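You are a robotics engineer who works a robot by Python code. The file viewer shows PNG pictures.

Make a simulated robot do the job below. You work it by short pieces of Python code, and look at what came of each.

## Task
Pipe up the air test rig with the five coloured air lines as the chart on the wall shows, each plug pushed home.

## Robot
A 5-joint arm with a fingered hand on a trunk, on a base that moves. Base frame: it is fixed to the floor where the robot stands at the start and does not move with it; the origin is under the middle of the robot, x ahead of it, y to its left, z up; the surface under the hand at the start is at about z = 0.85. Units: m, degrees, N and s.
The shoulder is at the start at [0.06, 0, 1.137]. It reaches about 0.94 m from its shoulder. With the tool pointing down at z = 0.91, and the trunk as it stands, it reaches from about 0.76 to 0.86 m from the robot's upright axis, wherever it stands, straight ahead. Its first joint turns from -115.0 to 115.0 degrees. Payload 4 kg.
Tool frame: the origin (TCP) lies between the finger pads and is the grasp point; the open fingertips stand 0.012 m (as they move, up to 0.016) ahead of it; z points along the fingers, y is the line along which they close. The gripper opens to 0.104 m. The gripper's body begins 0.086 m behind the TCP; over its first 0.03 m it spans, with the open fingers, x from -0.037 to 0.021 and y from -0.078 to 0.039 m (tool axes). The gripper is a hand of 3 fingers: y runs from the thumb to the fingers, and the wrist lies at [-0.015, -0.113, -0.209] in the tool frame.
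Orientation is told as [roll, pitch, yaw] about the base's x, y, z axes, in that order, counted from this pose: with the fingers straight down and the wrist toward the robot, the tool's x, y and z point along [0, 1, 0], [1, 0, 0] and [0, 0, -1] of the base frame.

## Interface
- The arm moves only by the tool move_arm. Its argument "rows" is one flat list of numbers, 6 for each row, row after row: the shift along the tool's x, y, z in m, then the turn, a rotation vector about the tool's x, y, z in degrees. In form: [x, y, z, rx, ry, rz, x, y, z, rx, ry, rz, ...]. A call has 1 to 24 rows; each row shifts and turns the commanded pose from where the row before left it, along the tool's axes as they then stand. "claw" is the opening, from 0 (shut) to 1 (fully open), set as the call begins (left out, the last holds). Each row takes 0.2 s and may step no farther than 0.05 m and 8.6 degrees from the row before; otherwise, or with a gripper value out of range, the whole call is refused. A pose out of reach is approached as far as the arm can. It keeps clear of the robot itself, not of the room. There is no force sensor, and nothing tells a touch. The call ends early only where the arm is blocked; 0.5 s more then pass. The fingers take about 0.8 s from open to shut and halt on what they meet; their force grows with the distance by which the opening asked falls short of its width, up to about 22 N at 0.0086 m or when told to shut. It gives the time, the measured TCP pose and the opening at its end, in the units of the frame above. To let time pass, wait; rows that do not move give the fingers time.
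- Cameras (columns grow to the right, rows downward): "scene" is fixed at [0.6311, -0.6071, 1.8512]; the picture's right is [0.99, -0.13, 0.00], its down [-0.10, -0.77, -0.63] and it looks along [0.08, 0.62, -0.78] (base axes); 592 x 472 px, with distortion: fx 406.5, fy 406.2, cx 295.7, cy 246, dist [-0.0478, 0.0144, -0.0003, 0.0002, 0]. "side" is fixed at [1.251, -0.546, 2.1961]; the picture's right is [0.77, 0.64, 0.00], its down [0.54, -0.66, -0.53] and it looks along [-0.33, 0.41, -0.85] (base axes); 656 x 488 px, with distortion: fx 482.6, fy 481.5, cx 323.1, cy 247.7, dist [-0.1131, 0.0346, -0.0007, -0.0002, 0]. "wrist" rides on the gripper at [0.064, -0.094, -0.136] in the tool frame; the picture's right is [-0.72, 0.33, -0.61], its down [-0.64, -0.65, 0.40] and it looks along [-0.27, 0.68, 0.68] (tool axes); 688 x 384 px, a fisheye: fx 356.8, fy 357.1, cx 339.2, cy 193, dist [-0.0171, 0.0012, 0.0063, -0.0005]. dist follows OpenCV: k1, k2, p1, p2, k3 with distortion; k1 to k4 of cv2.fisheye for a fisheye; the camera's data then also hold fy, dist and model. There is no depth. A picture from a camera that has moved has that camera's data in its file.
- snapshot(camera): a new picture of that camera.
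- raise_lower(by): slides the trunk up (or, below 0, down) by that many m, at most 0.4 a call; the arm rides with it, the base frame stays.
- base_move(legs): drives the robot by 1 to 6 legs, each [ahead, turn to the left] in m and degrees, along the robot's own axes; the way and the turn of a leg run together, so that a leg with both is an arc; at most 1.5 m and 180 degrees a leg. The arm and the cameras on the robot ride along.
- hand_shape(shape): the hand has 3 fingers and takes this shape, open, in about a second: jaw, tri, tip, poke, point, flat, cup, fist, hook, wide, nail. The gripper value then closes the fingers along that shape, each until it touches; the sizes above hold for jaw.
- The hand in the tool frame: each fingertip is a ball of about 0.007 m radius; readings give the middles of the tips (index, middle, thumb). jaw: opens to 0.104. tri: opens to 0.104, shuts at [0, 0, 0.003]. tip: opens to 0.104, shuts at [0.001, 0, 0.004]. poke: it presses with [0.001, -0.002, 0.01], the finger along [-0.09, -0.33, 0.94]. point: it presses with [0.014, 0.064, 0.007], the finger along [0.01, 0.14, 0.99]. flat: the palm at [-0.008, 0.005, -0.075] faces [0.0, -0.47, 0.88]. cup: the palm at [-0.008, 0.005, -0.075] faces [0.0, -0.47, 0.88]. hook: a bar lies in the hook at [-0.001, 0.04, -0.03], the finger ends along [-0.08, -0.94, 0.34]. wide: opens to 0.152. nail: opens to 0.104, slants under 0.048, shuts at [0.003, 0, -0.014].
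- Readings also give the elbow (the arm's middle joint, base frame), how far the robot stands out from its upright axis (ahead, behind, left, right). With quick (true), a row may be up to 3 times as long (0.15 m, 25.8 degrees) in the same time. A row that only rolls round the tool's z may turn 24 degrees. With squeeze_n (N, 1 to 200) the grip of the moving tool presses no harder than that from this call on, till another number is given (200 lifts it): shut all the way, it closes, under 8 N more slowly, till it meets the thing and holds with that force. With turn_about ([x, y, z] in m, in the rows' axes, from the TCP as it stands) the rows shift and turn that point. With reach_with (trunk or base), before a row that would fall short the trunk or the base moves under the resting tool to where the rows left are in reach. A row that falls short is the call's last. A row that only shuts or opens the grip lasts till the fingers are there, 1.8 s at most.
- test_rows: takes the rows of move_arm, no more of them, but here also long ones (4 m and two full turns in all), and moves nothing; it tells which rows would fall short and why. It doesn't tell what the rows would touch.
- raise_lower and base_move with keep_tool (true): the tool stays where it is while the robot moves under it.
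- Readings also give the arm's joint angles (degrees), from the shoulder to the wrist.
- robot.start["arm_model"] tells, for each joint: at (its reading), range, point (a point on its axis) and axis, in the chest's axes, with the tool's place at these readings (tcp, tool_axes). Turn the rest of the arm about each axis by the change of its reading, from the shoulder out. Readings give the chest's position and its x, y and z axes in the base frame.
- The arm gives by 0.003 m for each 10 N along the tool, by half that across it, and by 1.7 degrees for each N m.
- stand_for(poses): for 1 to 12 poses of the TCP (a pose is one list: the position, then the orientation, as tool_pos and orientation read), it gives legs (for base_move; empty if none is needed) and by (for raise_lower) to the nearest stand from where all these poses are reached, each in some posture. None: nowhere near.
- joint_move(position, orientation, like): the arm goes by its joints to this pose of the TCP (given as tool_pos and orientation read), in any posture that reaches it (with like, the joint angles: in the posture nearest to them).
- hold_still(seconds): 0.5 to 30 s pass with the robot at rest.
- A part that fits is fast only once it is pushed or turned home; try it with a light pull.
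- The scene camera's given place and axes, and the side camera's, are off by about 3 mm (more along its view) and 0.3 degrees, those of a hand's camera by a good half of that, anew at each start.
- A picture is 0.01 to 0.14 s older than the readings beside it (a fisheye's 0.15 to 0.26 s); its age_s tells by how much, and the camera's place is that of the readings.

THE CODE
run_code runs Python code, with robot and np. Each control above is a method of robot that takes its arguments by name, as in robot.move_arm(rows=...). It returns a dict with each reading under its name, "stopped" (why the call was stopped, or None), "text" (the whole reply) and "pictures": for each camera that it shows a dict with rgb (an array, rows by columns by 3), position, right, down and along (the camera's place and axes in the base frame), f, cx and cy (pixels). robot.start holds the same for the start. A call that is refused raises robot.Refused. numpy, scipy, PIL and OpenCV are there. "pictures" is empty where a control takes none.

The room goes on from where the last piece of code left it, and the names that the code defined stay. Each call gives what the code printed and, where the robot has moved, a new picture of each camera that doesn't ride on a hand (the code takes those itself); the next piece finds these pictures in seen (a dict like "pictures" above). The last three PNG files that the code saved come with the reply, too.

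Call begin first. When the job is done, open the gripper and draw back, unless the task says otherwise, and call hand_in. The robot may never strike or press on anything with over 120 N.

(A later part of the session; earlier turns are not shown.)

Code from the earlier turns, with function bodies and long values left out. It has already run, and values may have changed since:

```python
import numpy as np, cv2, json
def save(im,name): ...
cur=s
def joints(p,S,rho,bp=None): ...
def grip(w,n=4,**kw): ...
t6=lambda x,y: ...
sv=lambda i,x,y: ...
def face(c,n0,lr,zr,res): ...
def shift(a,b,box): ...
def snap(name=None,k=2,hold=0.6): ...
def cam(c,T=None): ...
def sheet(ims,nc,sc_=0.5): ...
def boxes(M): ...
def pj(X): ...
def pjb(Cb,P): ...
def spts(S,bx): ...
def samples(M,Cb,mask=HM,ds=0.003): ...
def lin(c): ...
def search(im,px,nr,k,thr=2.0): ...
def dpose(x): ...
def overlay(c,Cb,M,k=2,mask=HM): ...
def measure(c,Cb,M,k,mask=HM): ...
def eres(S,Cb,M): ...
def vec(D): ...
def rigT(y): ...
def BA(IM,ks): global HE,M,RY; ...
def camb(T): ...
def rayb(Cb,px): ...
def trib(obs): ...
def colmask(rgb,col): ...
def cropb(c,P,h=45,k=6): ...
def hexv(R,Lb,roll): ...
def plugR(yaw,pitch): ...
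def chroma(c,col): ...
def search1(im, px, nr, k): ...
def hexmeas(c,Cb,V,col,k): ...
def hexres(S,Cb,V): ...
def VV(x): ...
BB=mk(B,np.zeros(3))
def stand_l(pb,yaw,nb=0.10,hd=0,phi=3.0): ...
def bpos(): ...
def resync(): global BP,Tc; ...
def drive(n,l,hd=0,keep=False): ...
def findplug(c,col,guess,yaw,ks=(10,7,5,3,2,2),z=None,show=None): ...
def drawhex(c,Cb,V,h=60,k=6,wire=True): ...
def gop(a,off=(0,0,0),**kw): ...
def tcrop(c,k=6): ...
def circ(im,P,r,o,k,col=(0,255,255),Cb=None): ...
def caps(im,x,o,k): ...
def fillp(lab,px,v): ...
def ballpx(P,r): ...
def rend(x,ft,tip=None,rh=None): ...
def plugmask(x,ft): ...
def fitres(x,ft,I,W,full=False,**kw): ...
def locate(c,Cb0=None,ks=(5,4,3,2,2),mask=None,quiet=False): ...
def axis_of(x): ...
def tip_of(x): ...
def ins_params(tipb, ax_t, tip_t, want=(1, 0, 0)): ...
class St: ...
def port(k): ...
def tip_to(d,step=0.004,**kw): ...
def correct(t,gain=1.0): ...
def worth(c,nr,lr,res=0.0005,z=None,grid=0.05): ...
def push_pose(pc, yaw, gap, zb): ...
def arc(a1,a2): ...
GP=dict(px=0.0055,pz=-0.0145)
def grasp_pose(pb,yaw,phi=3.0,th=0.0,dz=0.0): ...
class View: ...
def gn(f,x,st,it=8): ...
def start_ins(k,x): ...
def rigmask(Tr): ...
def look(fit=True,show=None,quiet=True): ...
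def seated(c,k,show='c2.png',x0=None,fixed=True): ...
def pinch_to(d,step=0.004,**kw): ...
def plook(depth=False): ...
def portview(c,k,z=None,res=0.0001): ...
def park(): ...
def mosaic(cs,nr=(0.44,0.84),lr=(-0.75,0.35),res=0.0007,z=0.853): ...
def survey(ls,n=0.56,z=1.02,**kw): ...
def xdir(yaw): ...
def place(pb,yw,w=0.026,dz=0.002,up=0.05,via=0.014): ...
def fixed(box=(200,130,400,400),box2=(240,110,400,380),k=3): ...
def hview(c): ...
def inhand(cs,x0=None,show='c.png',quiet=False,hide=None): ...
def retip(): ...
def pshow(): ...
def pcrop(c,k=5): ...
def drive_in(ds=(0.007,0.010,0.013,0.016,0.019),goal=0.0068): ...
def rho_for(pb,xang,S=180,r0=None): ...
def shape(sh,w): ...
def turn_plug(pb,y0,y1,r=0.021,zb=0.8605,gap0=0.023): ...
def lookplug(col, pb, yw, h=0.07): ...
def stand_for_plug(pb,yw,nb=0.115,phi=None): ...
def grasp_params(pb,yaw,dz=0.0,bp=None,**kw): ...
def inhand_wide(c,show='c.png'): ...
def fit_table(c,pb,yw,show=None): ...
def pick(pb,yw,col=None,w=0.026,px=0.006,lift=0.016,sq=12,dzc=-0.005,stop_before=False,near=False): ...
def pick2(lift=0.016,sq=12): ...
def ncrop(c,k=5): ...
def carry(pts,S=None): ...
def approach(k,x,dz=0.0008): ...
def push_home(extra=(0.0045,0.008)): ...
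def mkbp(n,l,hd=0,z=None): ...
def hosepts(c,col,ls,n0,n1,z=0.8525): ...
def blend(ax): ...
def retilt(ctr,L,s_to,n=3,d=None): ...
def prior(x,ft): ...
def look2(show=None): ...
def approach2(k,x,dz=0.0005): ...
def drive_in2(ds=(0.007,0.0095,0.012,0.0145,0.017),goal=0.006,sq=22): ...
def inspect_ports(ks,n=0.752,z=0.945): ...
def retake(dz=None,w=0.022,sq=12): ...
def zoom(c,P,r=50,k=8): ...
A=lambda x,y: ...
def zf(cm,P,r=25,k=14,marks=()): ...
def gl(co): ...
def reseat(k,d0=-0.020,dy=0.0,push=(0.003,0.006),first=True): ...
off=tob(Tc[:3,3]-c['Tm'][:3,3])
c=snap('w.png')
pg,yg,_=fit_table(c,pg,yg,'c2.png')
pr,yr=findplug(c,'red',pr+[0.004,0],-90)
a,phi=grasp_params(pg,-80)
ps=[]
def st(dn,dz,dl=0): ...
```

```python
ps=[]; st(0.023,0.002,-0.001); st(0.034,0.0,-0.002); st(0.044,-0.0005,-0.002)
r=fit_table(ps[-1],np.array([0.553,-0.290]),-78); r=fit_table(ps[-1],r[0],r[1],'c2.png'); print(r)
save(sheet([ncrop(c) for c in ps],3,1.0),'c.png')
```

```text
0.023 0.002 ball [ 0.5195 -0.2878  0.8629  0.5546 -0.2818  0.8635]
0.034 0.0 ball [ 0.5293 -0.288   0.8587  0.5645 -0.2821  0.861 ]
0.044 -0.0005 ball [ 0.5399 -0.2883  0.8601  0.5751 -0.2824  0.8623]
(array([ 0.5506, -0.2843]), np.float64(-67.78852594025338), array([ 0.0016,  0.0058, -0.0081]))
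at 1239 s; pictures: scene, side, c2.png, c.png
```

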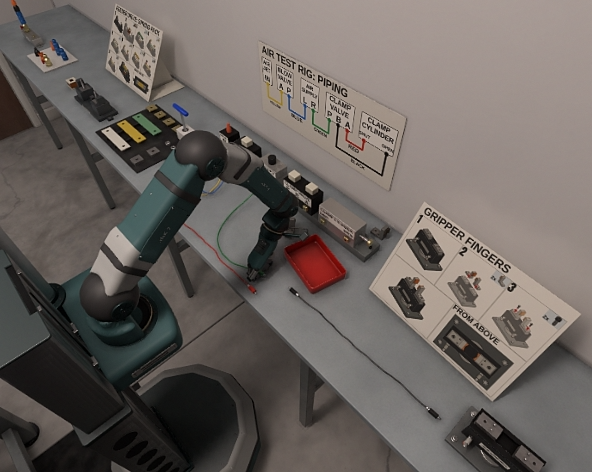

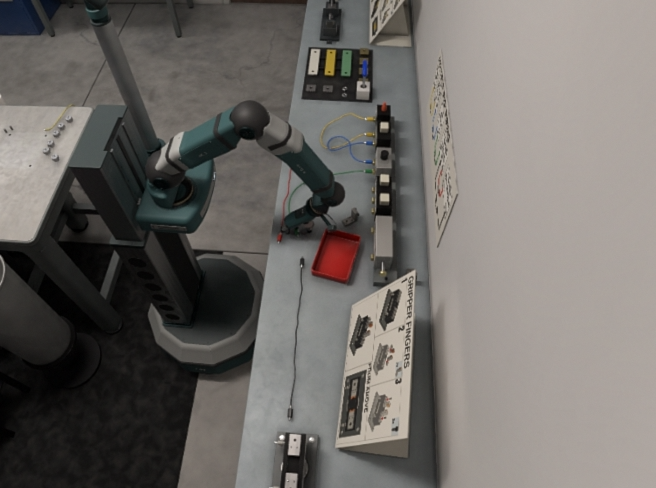

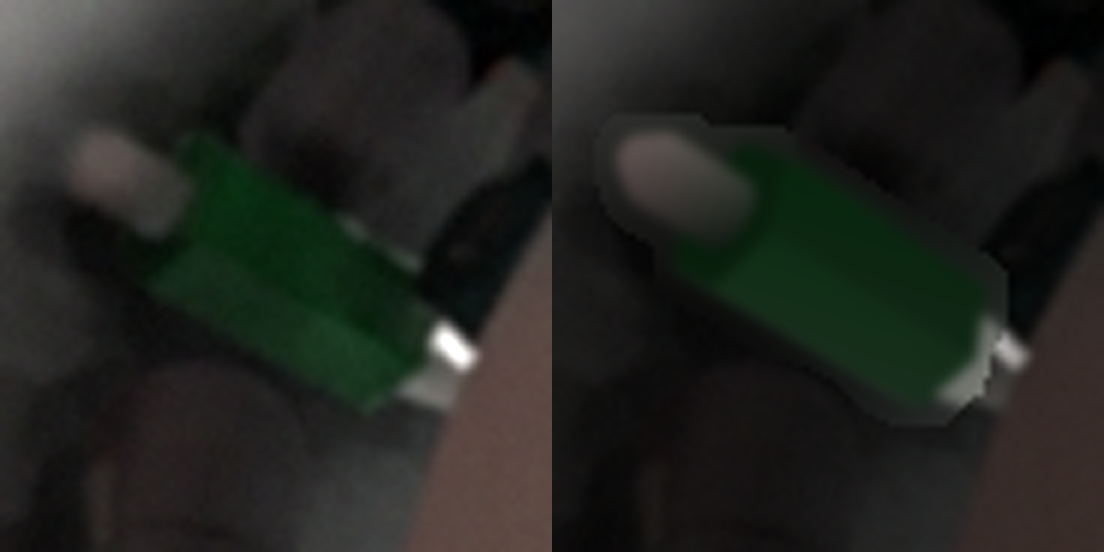

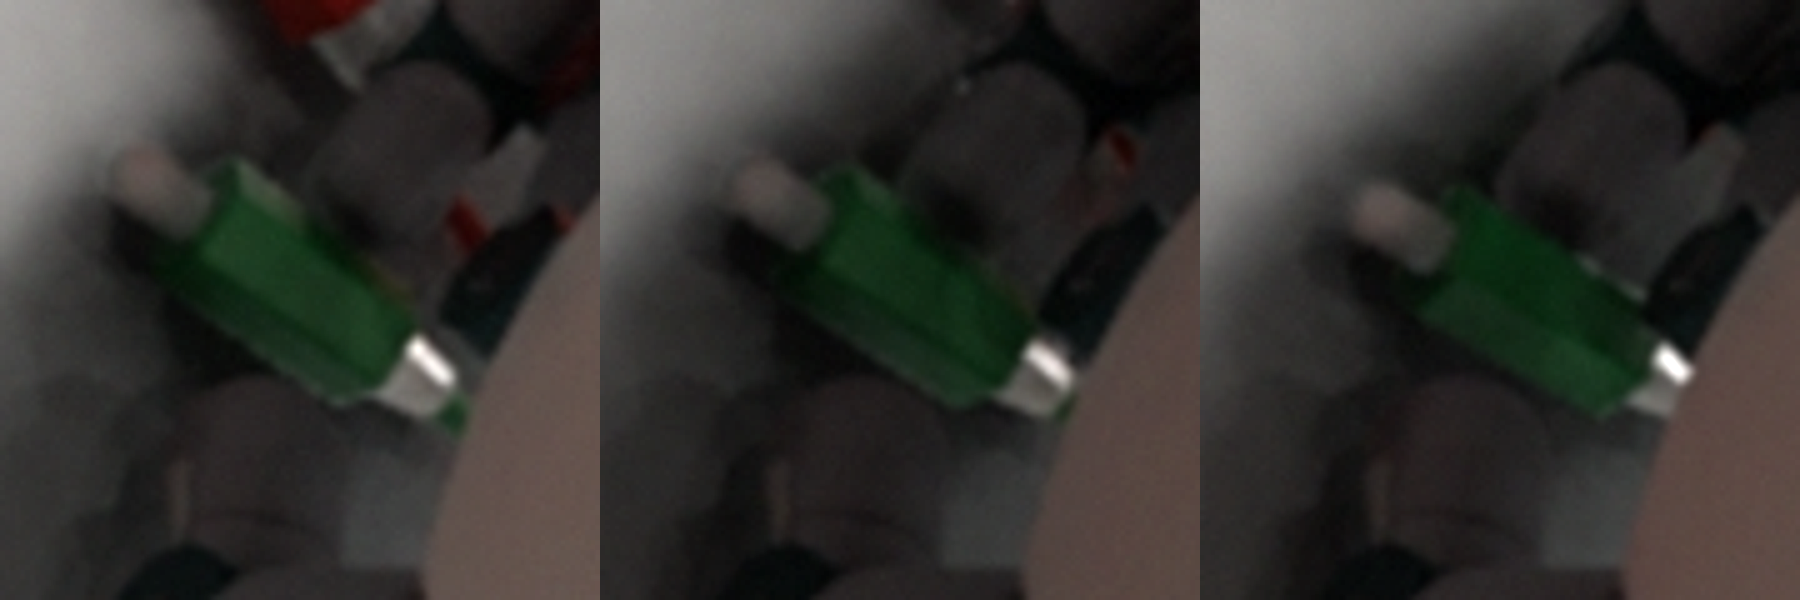

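```python
ps=[]; st(0.039,-0.0005,0.005); st(0.039,-0.004,0.005)
r=fit_table(ps[-1],r[0],r[1]); r=fit_table(ps[-1],r[0],r[1],'c2.png'); print(r)
save(sheet([ncrop(c) for c in ps],2,1.0),'c.png')
```

```text
0.039 -0.0005 ball [ 0.5336 -0.2816  0.8593  0.5687 -0.2752  0.8615]
0.039 -0.004 ball [ 0.5335 -0.2821  0.8584  0.5689 -0.2748  0.8592]
(array([ 0.549 , -0.2855]), np.float64(-63.0421712898966), array([ 0.0103,  0.0028, -0.0122]))
at 1242 s; pictures: scene, side, c2.png, c.png
```

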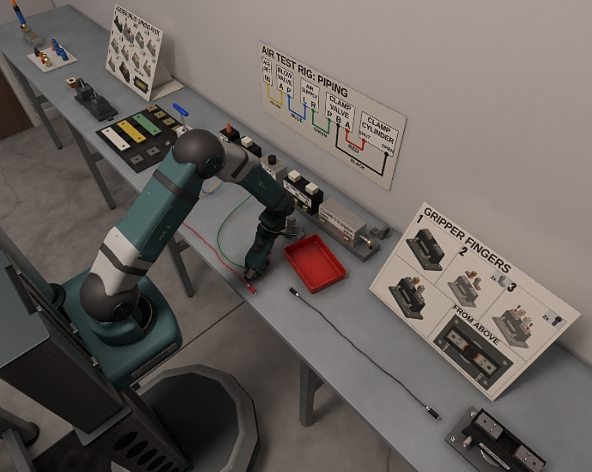

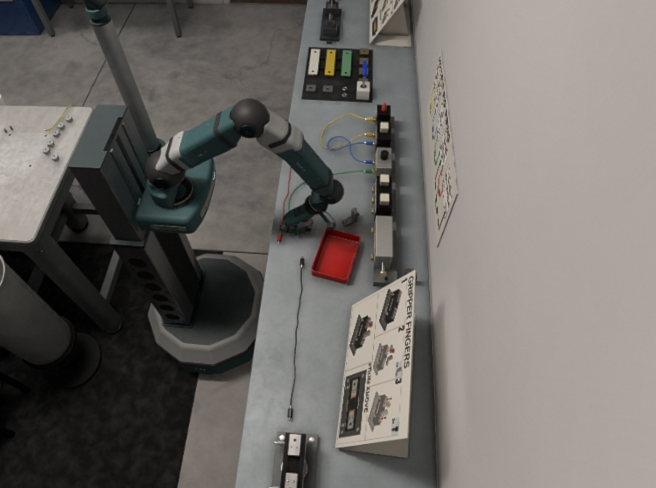

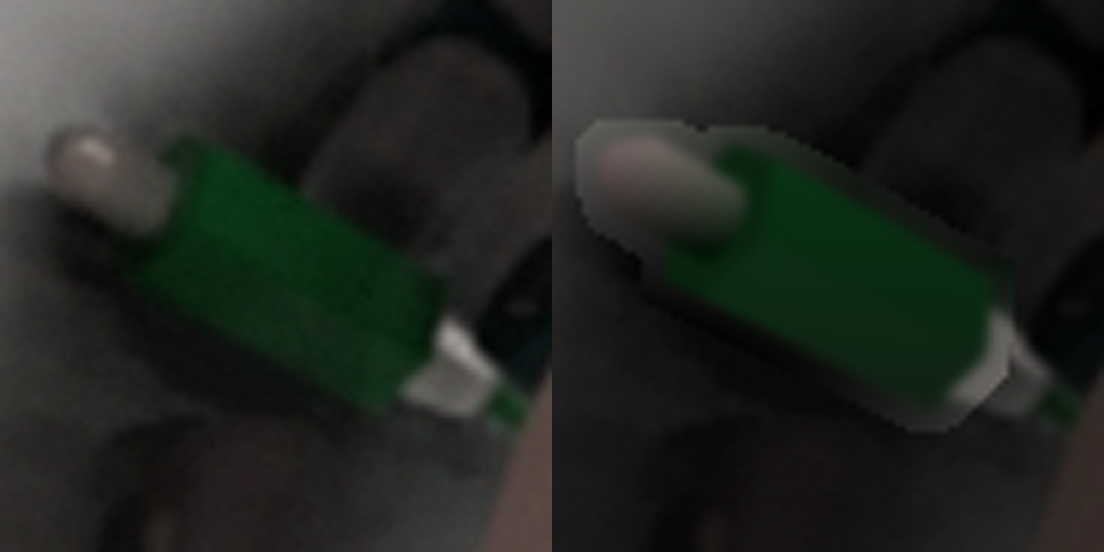

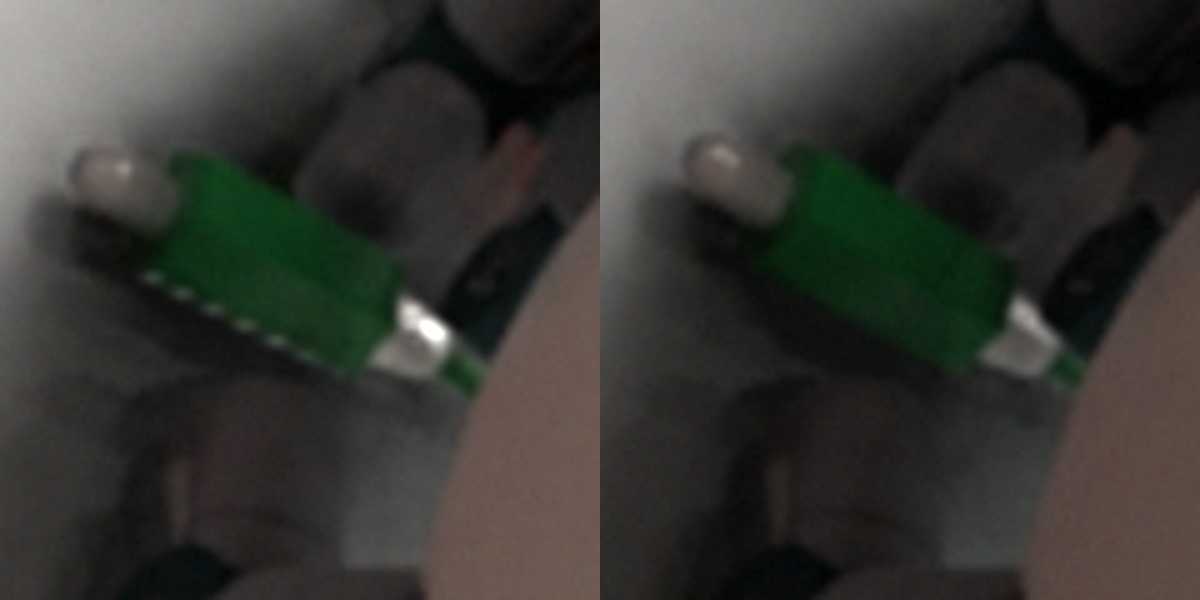

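```python
ps=[]; st(0.039,0.0,0.005); st(0.0385,0.0,0.0015); gop(a,off+[0.0385,0.0015,-0.004],step=0.002,show=False); ps=[snap()]
print(fit_table(ps[-1],r[0],r[1]))
grip(0.0,n=6,squeeze_n=5); ps.append(snap())
gop(a,off+[0.0385,0.0015,0.016],step=0.008,show=False); grip(0.0,n=3,squeeze_n=12); ps.append(snap())
save(sheet([ncrop(c) for c in ps],3,1.0),'c.png')
xh=inhand(ps[-1],np.array([0.008,-0.001,-0.012,-0.05,0.1,0.05]),show='c2.png')
```

```text
0.039 0.0 ball [ 0.5342 -0.2799  0.8597  0.5697 -0.275   0.8617]
0.0385 0.0 ball [ 0.5328 -0.2834  0.8595  0.5683 -0.2787  0.8615]
(array([ 0.551 , -0.2854]), np.float64(-63.69264918234298), array([ 0.0065,  0.0015, -0.0125]))
open 0.0103 [[0.0036, 0.0111, -0.0133], [-0.0082, -0.0032, -0.0546], [0.0033, -0.0138, -0.0156]]
open 0.0089 [[0.0035, 0.0095, -0.0143], [-0.0082, -0.0024, -0.0585], [0.0034, -0.0124, -0.0161]]
in hand c [  8.9  -1.1 -14.2] ang [-4.6 -0.5  1.1] tip [ 29.   -2.7 -14. ] cost [1.7] prior [ 0.9 -1.3 -1.5 -0.2]
at 1251 s; pictures: scene, side, c.png, c2.png
```

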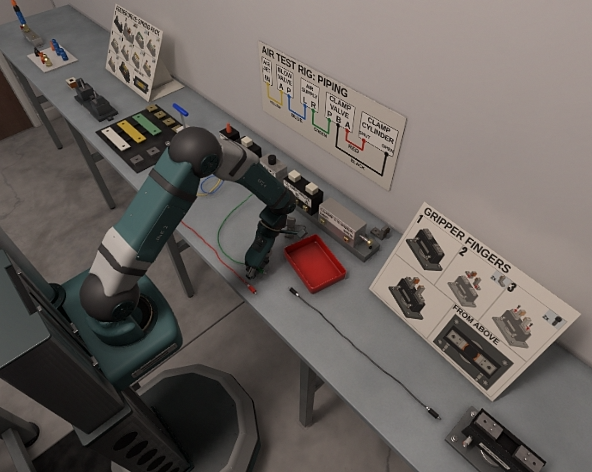

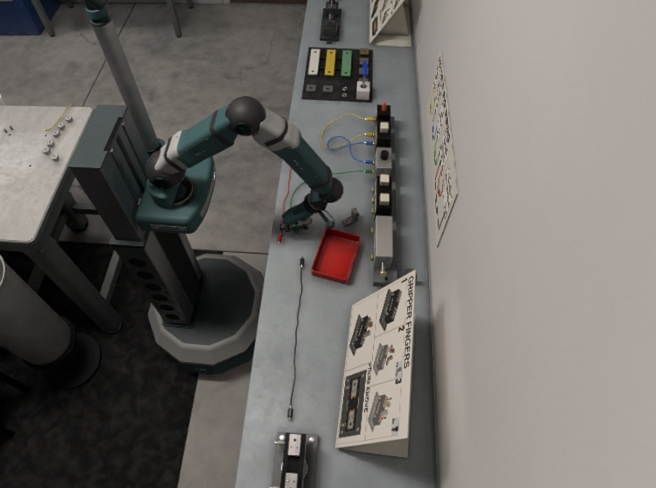

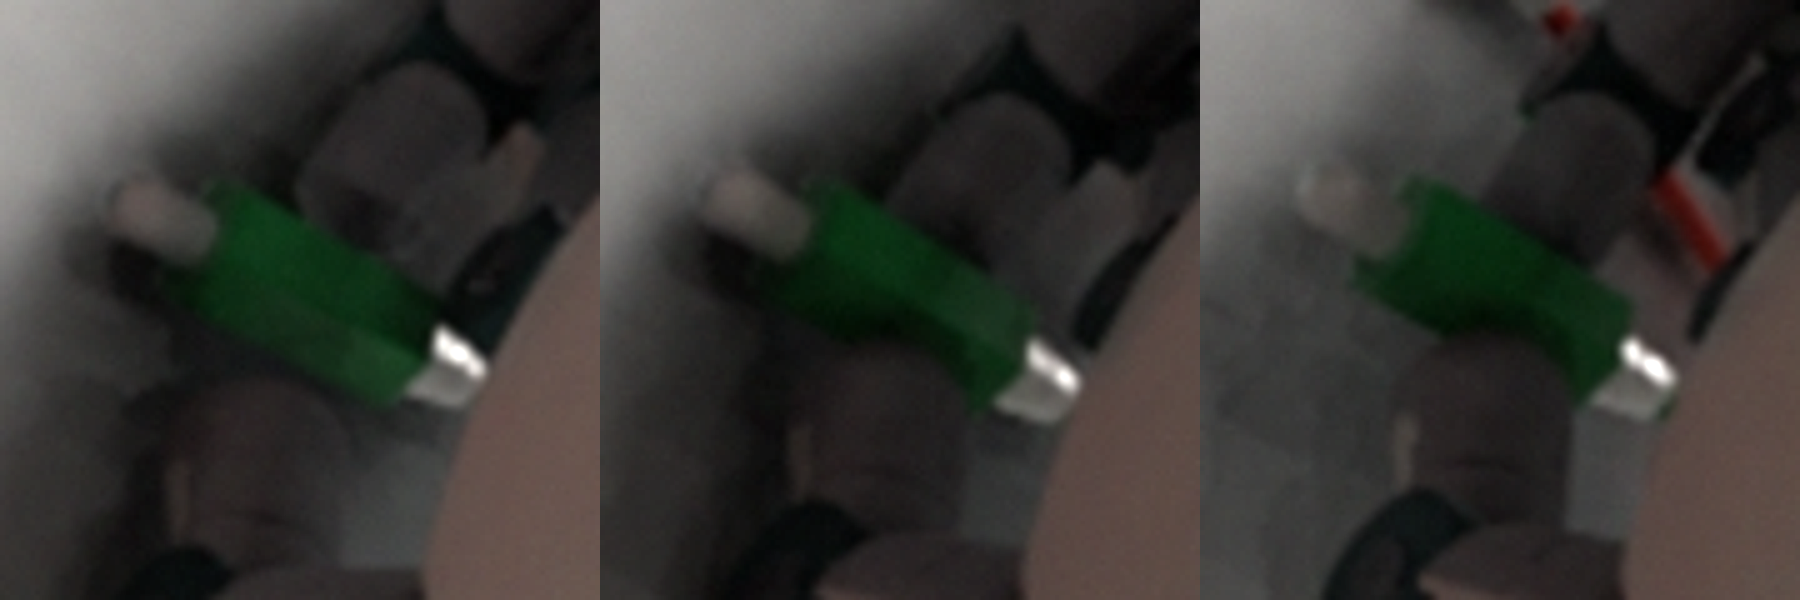

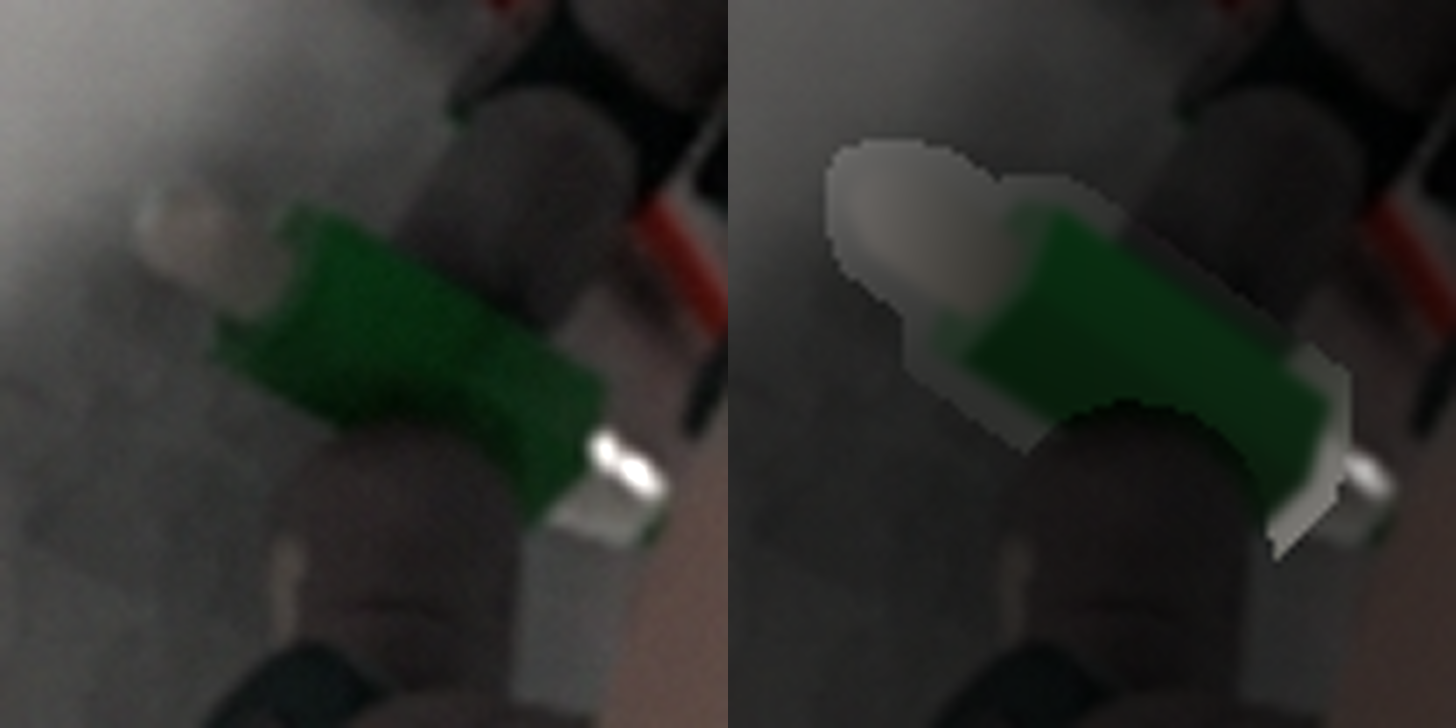

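```python
print(fit_table(ps[1],np.array([0.551,-0.2854]),-66))
GP['px']=0.007; pg=np.array([0.545,-0.287]); a0,phi=grasp_params(pg,-80); a,phi=grasp_params(pg,-68); print(phi,joints(*a))
gop(a0,off+[0,0,0.008],step=0.004,show=False); gop(a0,off+[0,0,0.0],step=0.004,show=False); grip(0.018,squeeze_n=200)
gop(a,off+[0,0,0.001],step=0.003,astep=3,show=False); c=snap(); print('ball',(BB@c['Tm']@np.c_[c['ft'],np.ones(3)].T)[:3,[0,2]].T.ravel())
r=fit_table(c,pg,-68); r=fit_table(c,r[0],r[1],'c2.png'); print(r); save(ncrop(c),'c.png')
```

```text
(array([ 0.5517, -0.2859]), np.float64(-67.19241765893521), array([ 0.0071,  0.0003, -0.0126]))
-17.55668381995747 (array([ -0.8837,  48.4785, 100.5524,  71.3782, 152.2682]), np.float64(0.5007175671872363))
open 0.0179 [[0.003, 0.017, -0.014], [-0.0099, -0.0038, -0.0475], [0.0028, -0.0169, -0.0151]]
ball [ 0.5289 -0.2898  0.8611  0.5603 -0.2779  0.8626]
(array([ 0.5422, -0.2886]), np.float64(-67.03244447237955), array([ 0.0081,  0.0039, -0.0094]))
at 1258 s; pictures: scene, side, c2.png, c.png
```

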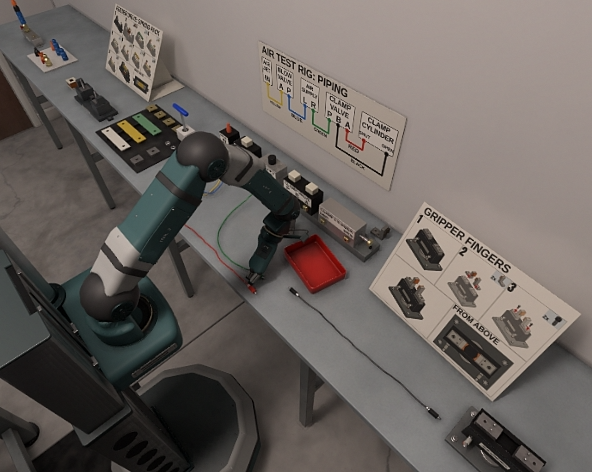

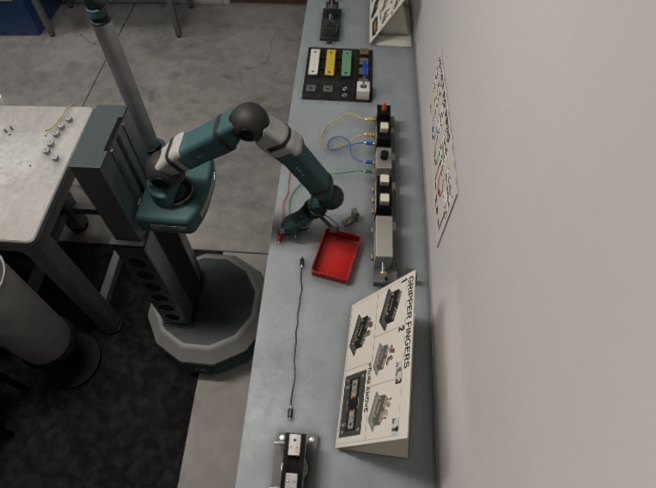

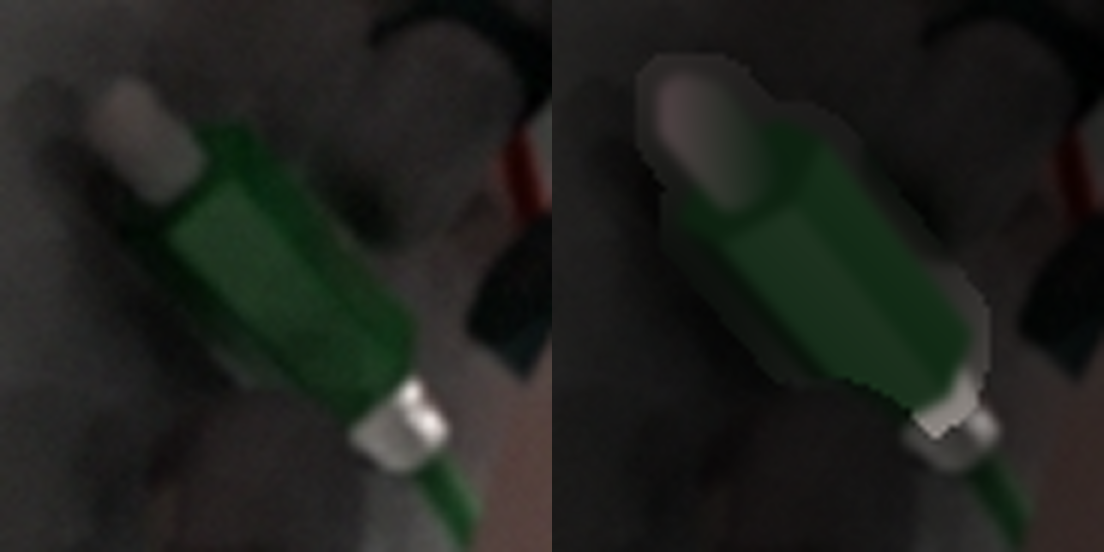

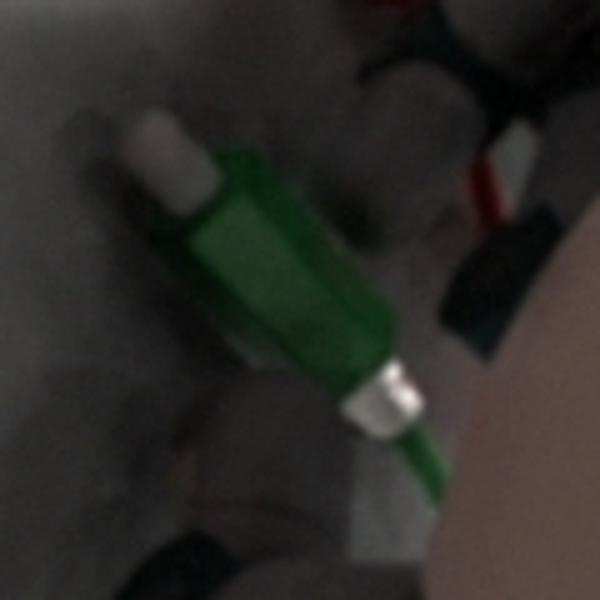

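```python
gop(a,off+[-0.001,-0.0005,-0.004],step=0.002,show=False); ps=[snap()]; c=ps[0]; print('ball',(BB@c['Tm']@np.c_[c['ft'],np.ones(3)].T)[:3,[0,2]].T.ravel())
grip(0.0,n=6,squeeze_n=5); ps.append(snap()); print(fit_table(ps[-1],r[0],r[1]))
gop(a,off+[0,0,0.016],step=0.008,show=False); grip(0.0,n=3,squeeze_n=12); ps.append(snap())
save(sheet([ncrop(c) for c in ps],3,1.0),'c.png')
xh=inhand(ps[-1],np.array([0.008,-0.001,-0.013,0,0.3,0.05]),show='c2.png')
for pbx,yy in (([0.60,-0.17],90),([0.60,-0.17],95),([0.58,-0.15],95)):
    GP['px']=0.008; a_,phi=grasp_params(np.array(pbx),yy); print(pbx,yy,round(phi,1),joints(*a_)[0].round(0))
```

```text
ball [ 0.5278 -0.2906  0.8582  0.5583 -0.2784  0.8601]
open 0.0106 [[0.0035, 0.0124, -0.0147], [-0.0095, -0.0037, -0.055], [0.0028, -0.0132, -0.0151]]
(array([ 0.5418, -0.2883]), np.float64(-66.27987368897372), array([ 0.0084,  0.002 , -0.0129]))
open 0.0093 [[0.004, 0.0111, -0.0144], [-0.009, -0.0033, -0.057], [0.0018, -0.0135, -0.0144]]
in hand c [  9.8  -0.6 -14.8] ang [ -3.   14.9 -33.5] tip [ 29.2  -1.6 -20. ] cost [2.07] prior [ 1.4 -1.3 -0.8  1.2]
[0.6, -0.17] 90 8.3 [-11.  36. 135. -29.  14.]
[0.6, -0.17] 95 4.6 [-12.  35. 135. -27.   8.]
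[0.58, -0.15] 95 6.9 [-15.  35. 137. -30.  11.]
at 1264 s; pictures: scene, side, c.png, c2.png
```

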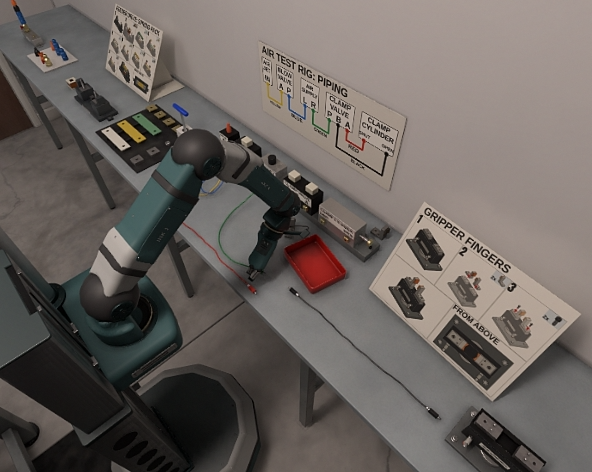

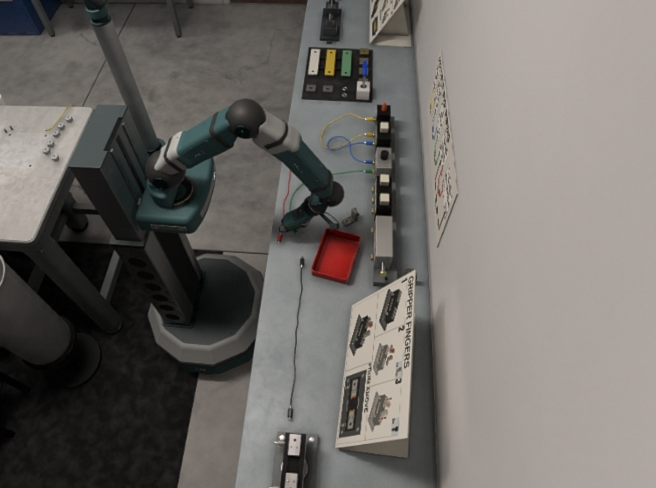

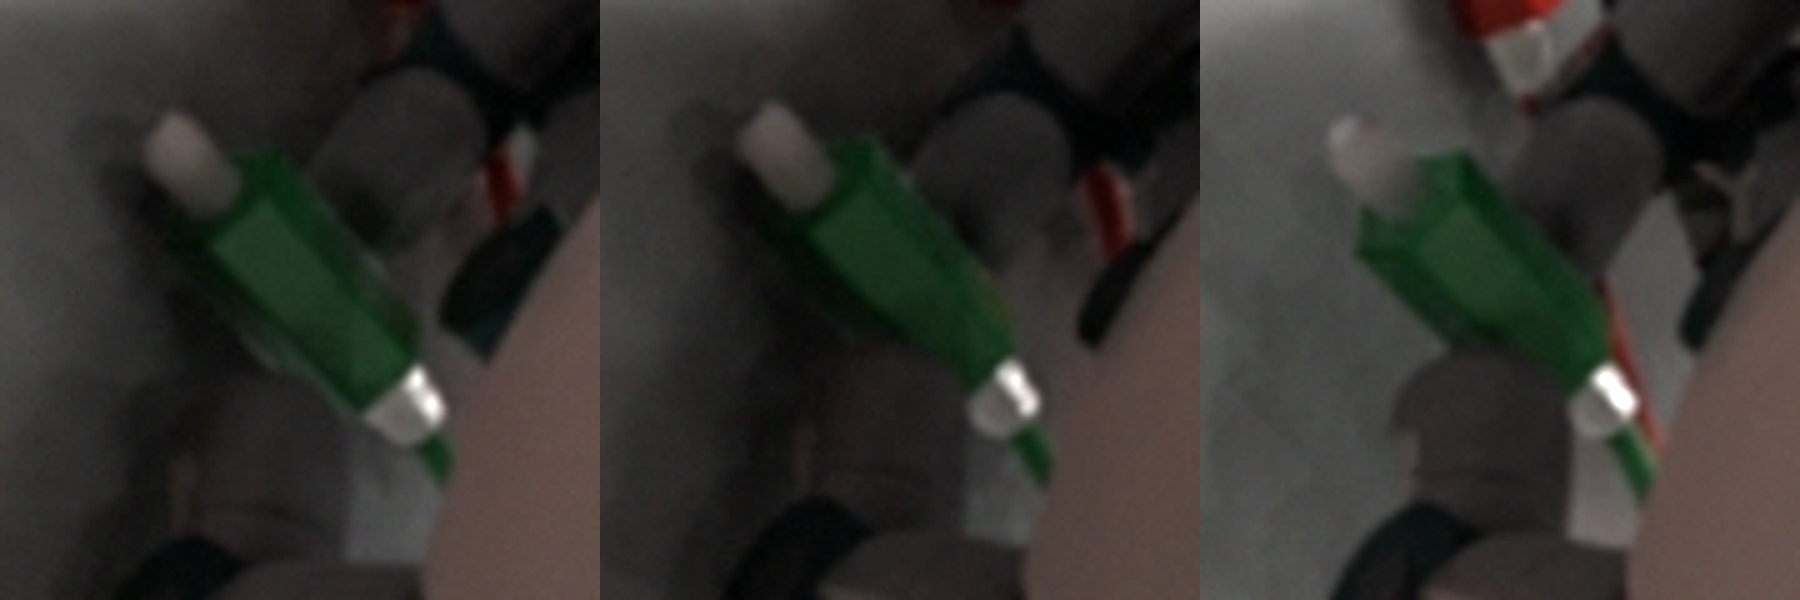

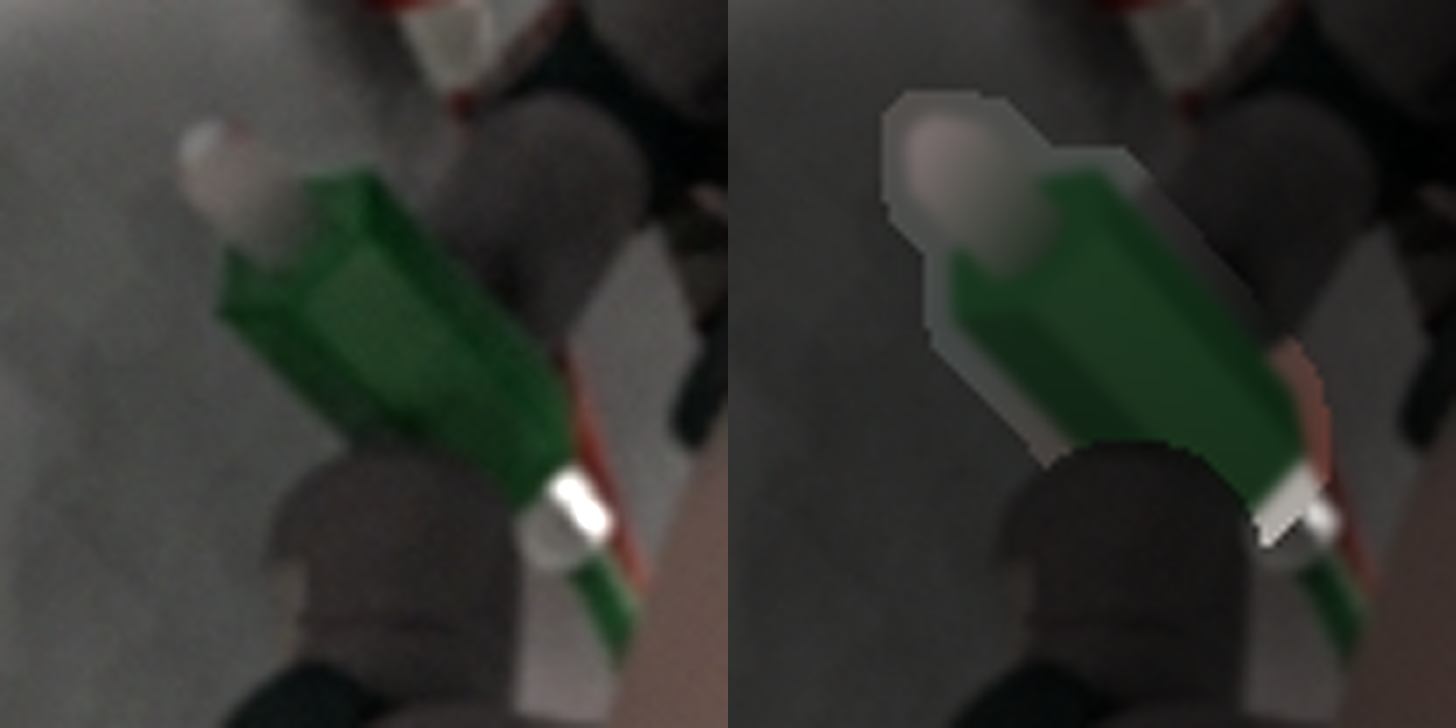

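```python
GP['px']=0.0098; pt=np.array([0.655,-0.145]); a,phi=grasp_params(pt,94); print(phi,joints(*a)[0].round(0))
carry([([0.56,-0.275,0.90],-62,212),([0.61,-0.23,0.95],-25,188),([0.65,-0.17,0.95],30,172),([0.655,-0.15,0.92],75,152)])
gop(a,[0,0,0.025],step=0.012,astep=4,show=False); c=snap('w.png')
```

```text
6.351500641909636 [-13.  39. 124. -20.  10.]
at 1279 s; pictures: scene, side, w.png
```

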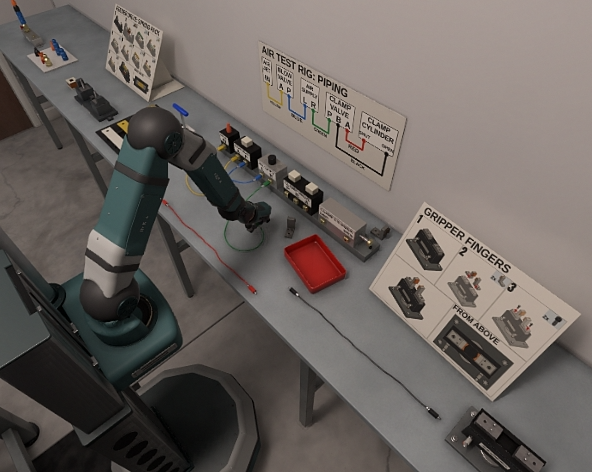

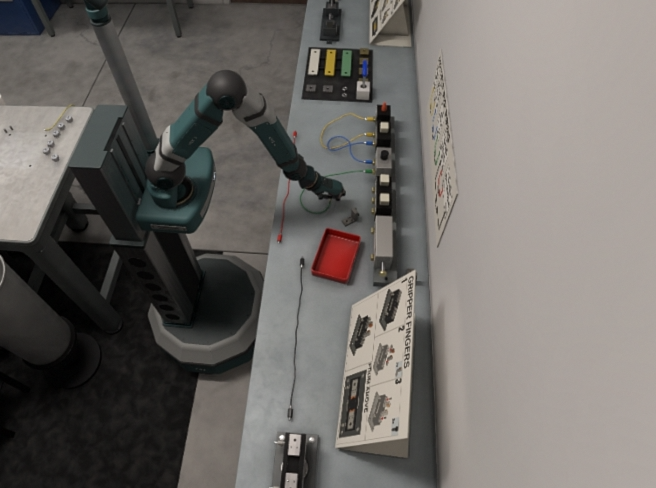

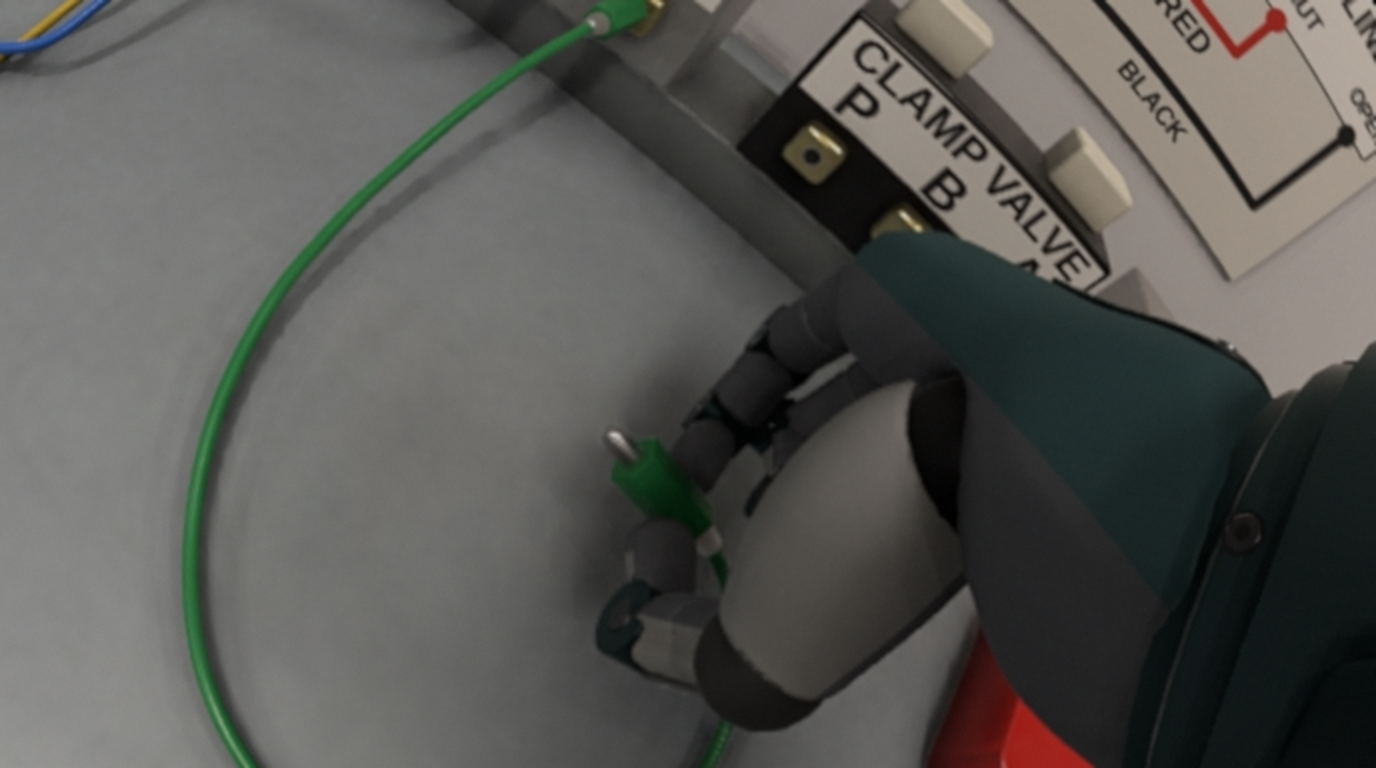

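```python
def touch(a,pt,yw_):
    global xh
    gop(a,[0,0,0.012],step=0.006,show=False); ps=[]
    for dz in (0.004,0.0,-0.004):
        gop(a,[0,0,dz],step=0.002,show=False); c=snap(); ps.append(c); print(dz,'ball z',(BB@c['Tm']@np.c_[c['ft'],np.ones(3)].T)[2,[0,2]],cur['opening'])
    gop(a,[0,0,0.018],step=0.005,show=False); c=snap(); ps.append(c); xh=inhand(c,np.r_[xh[:3],0,0,xh[5]],show='c2.png'); print(cur['opening'])
    save(sheet([ncrop(c) for c in ps],2,0.8),'c.png')
touch(a,pt,94)
```

```text
0.004 ball z [0.8622 0.8631] 0.0091
0.0 ball z [0.8588 0.8597] 0.0091
-0.004 ball z [0.8575 0.859 ] 0.0091
in hand c [ 10.8  -1.1 -13.7] ang [ -1.4  11.1 -40.8] tip [ 30.7  -1.6 -17.6] cost [4.18] prior [ 1.3 -1.3 -0.1  0.8]
0.0082
at 1287 s; pictures: scene, side, c2.png, c.png
```

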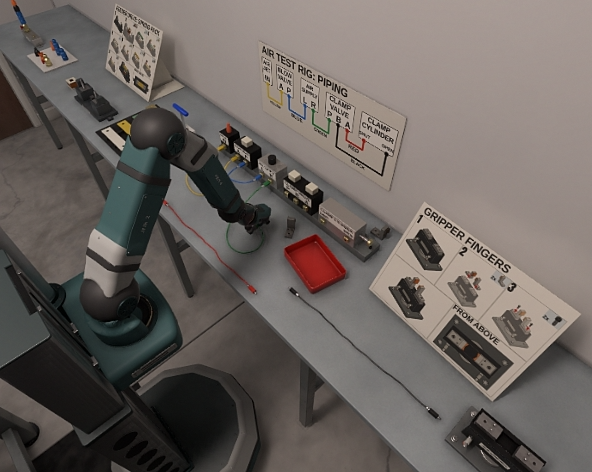

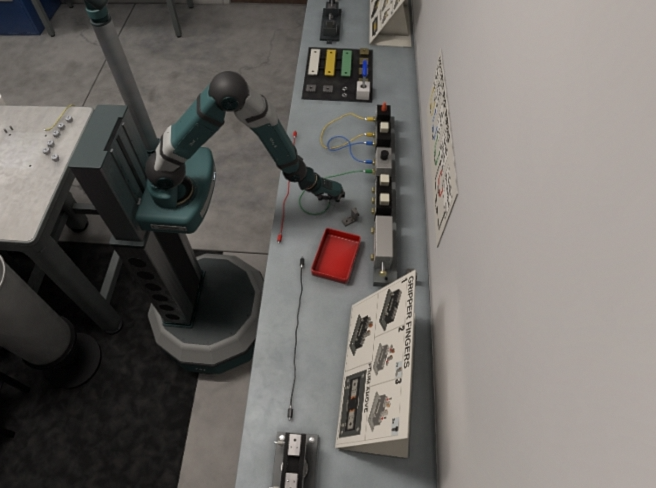

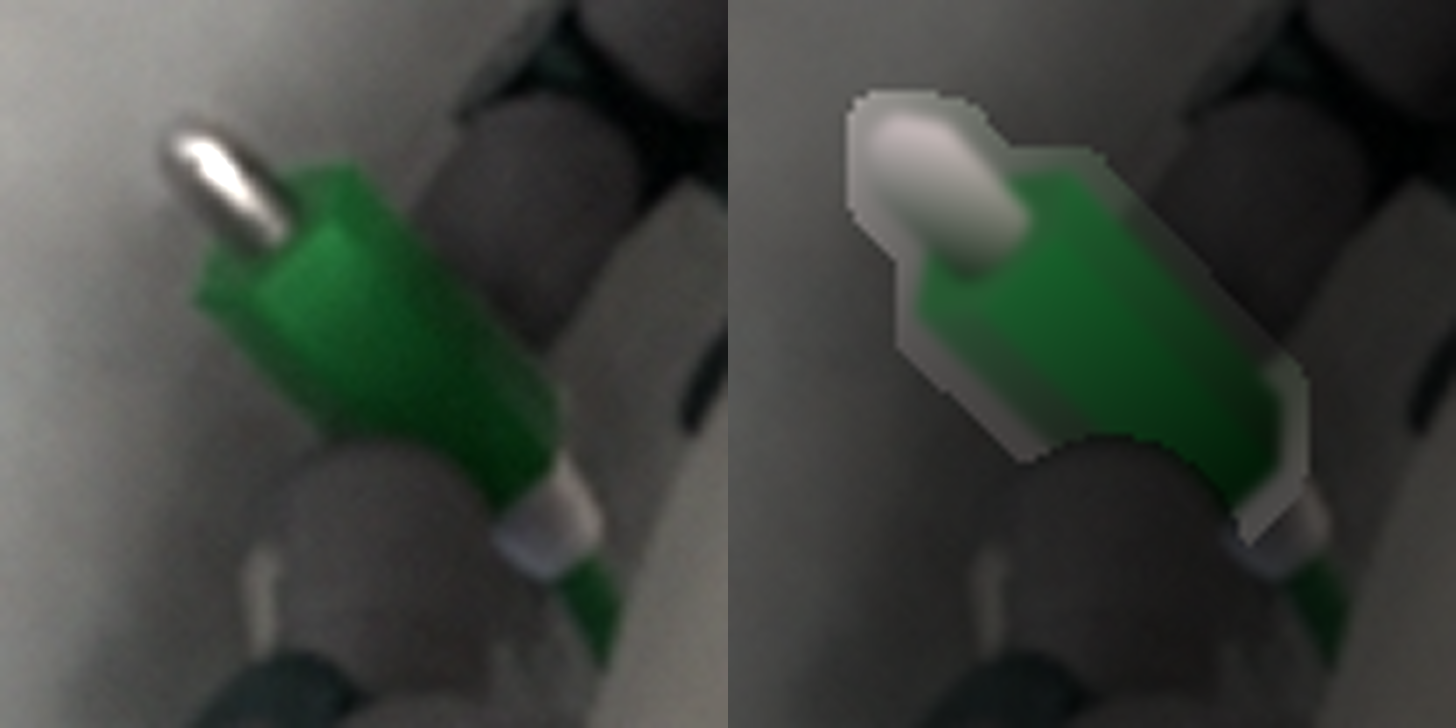

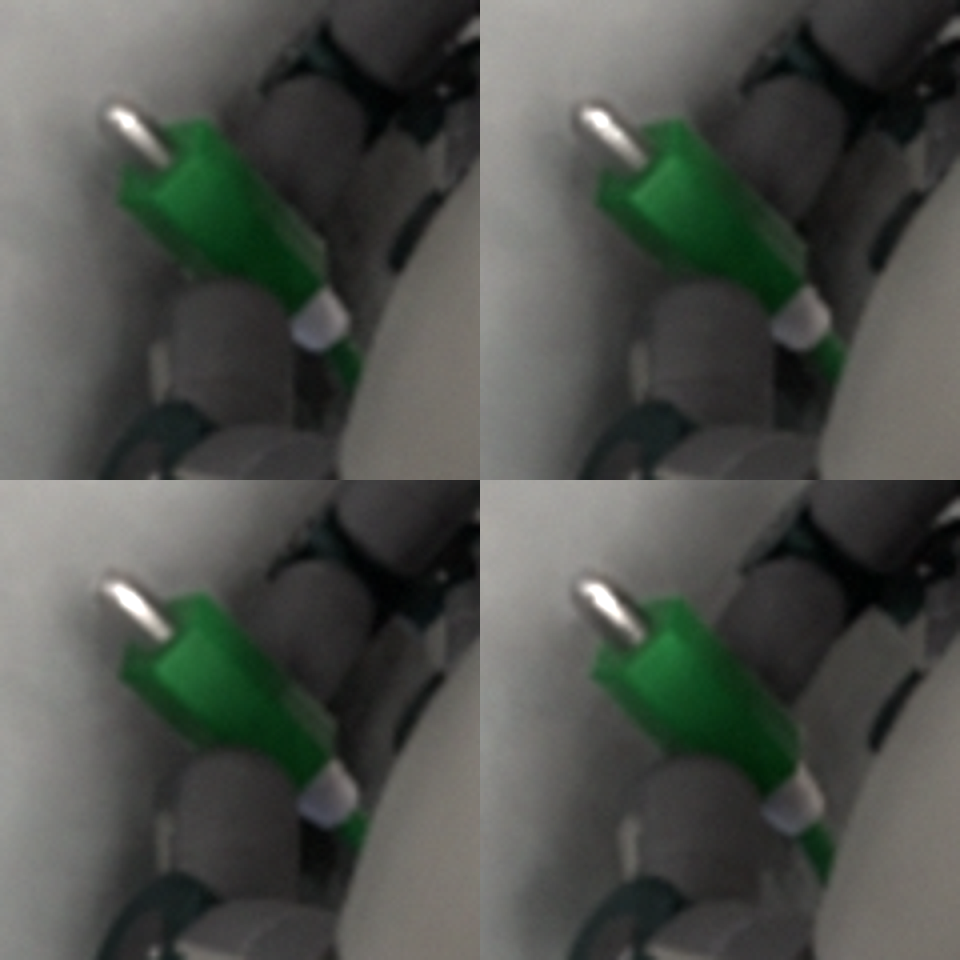

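```python
carry([([0.655,-0.145,0.92],70,155),([0.67,-0.135,0.95],20,178),([0.68,-0.13,0.95],3,182)])
c=snap(); xh=inhand(c,xh,show='c.png'); xb=inhand(c,np.r_[xh[:3],0.08,0.1,xh[5]],show=None); xb=inhand(c,np.r_[xh[:3],-0.15,0.3,xh[5]],show=None)
carry([([0.715,-0.127,0.915],2,183)])
c=snap('w.png'); xb=inhand(c,xh,show='c2.png')
```

```text
in hand c [ 10.3  -1.3 -14.3] ang [ -3.1   8.6 -43.2] tip [ 30.2  -2.3 -17.3] cost [2.63] prior [ 1.2 -1.8 -0.8  0.6]
in hand c [ 10.3  -1.1 -14.1] ang [ -3.3   8.9 -43.1] tip [ 30.2  -2.3 -17.2] cost [2.6] prior [ 1.6 -1.6 -0.9  0.6]
in hand c [ 10.2  -1.1 -14.1] ang [ -3.3   8.8 -43.2] tip [ 30.2  -2.3 -17.2] cost [2.62] prior [ 1.5 -1.7 -0.9  0.6]
in hand c [ 11.1  -1.  -14.6] ang [ -0.3   9.8 -43.3] tip [ 31.   -1.1 -18.1] cost [3.04] prior [ 1.1 -1.5  0.4  0.7]
at 1298 s; pictures: scene, side, c.png, w.png, c2.png
```

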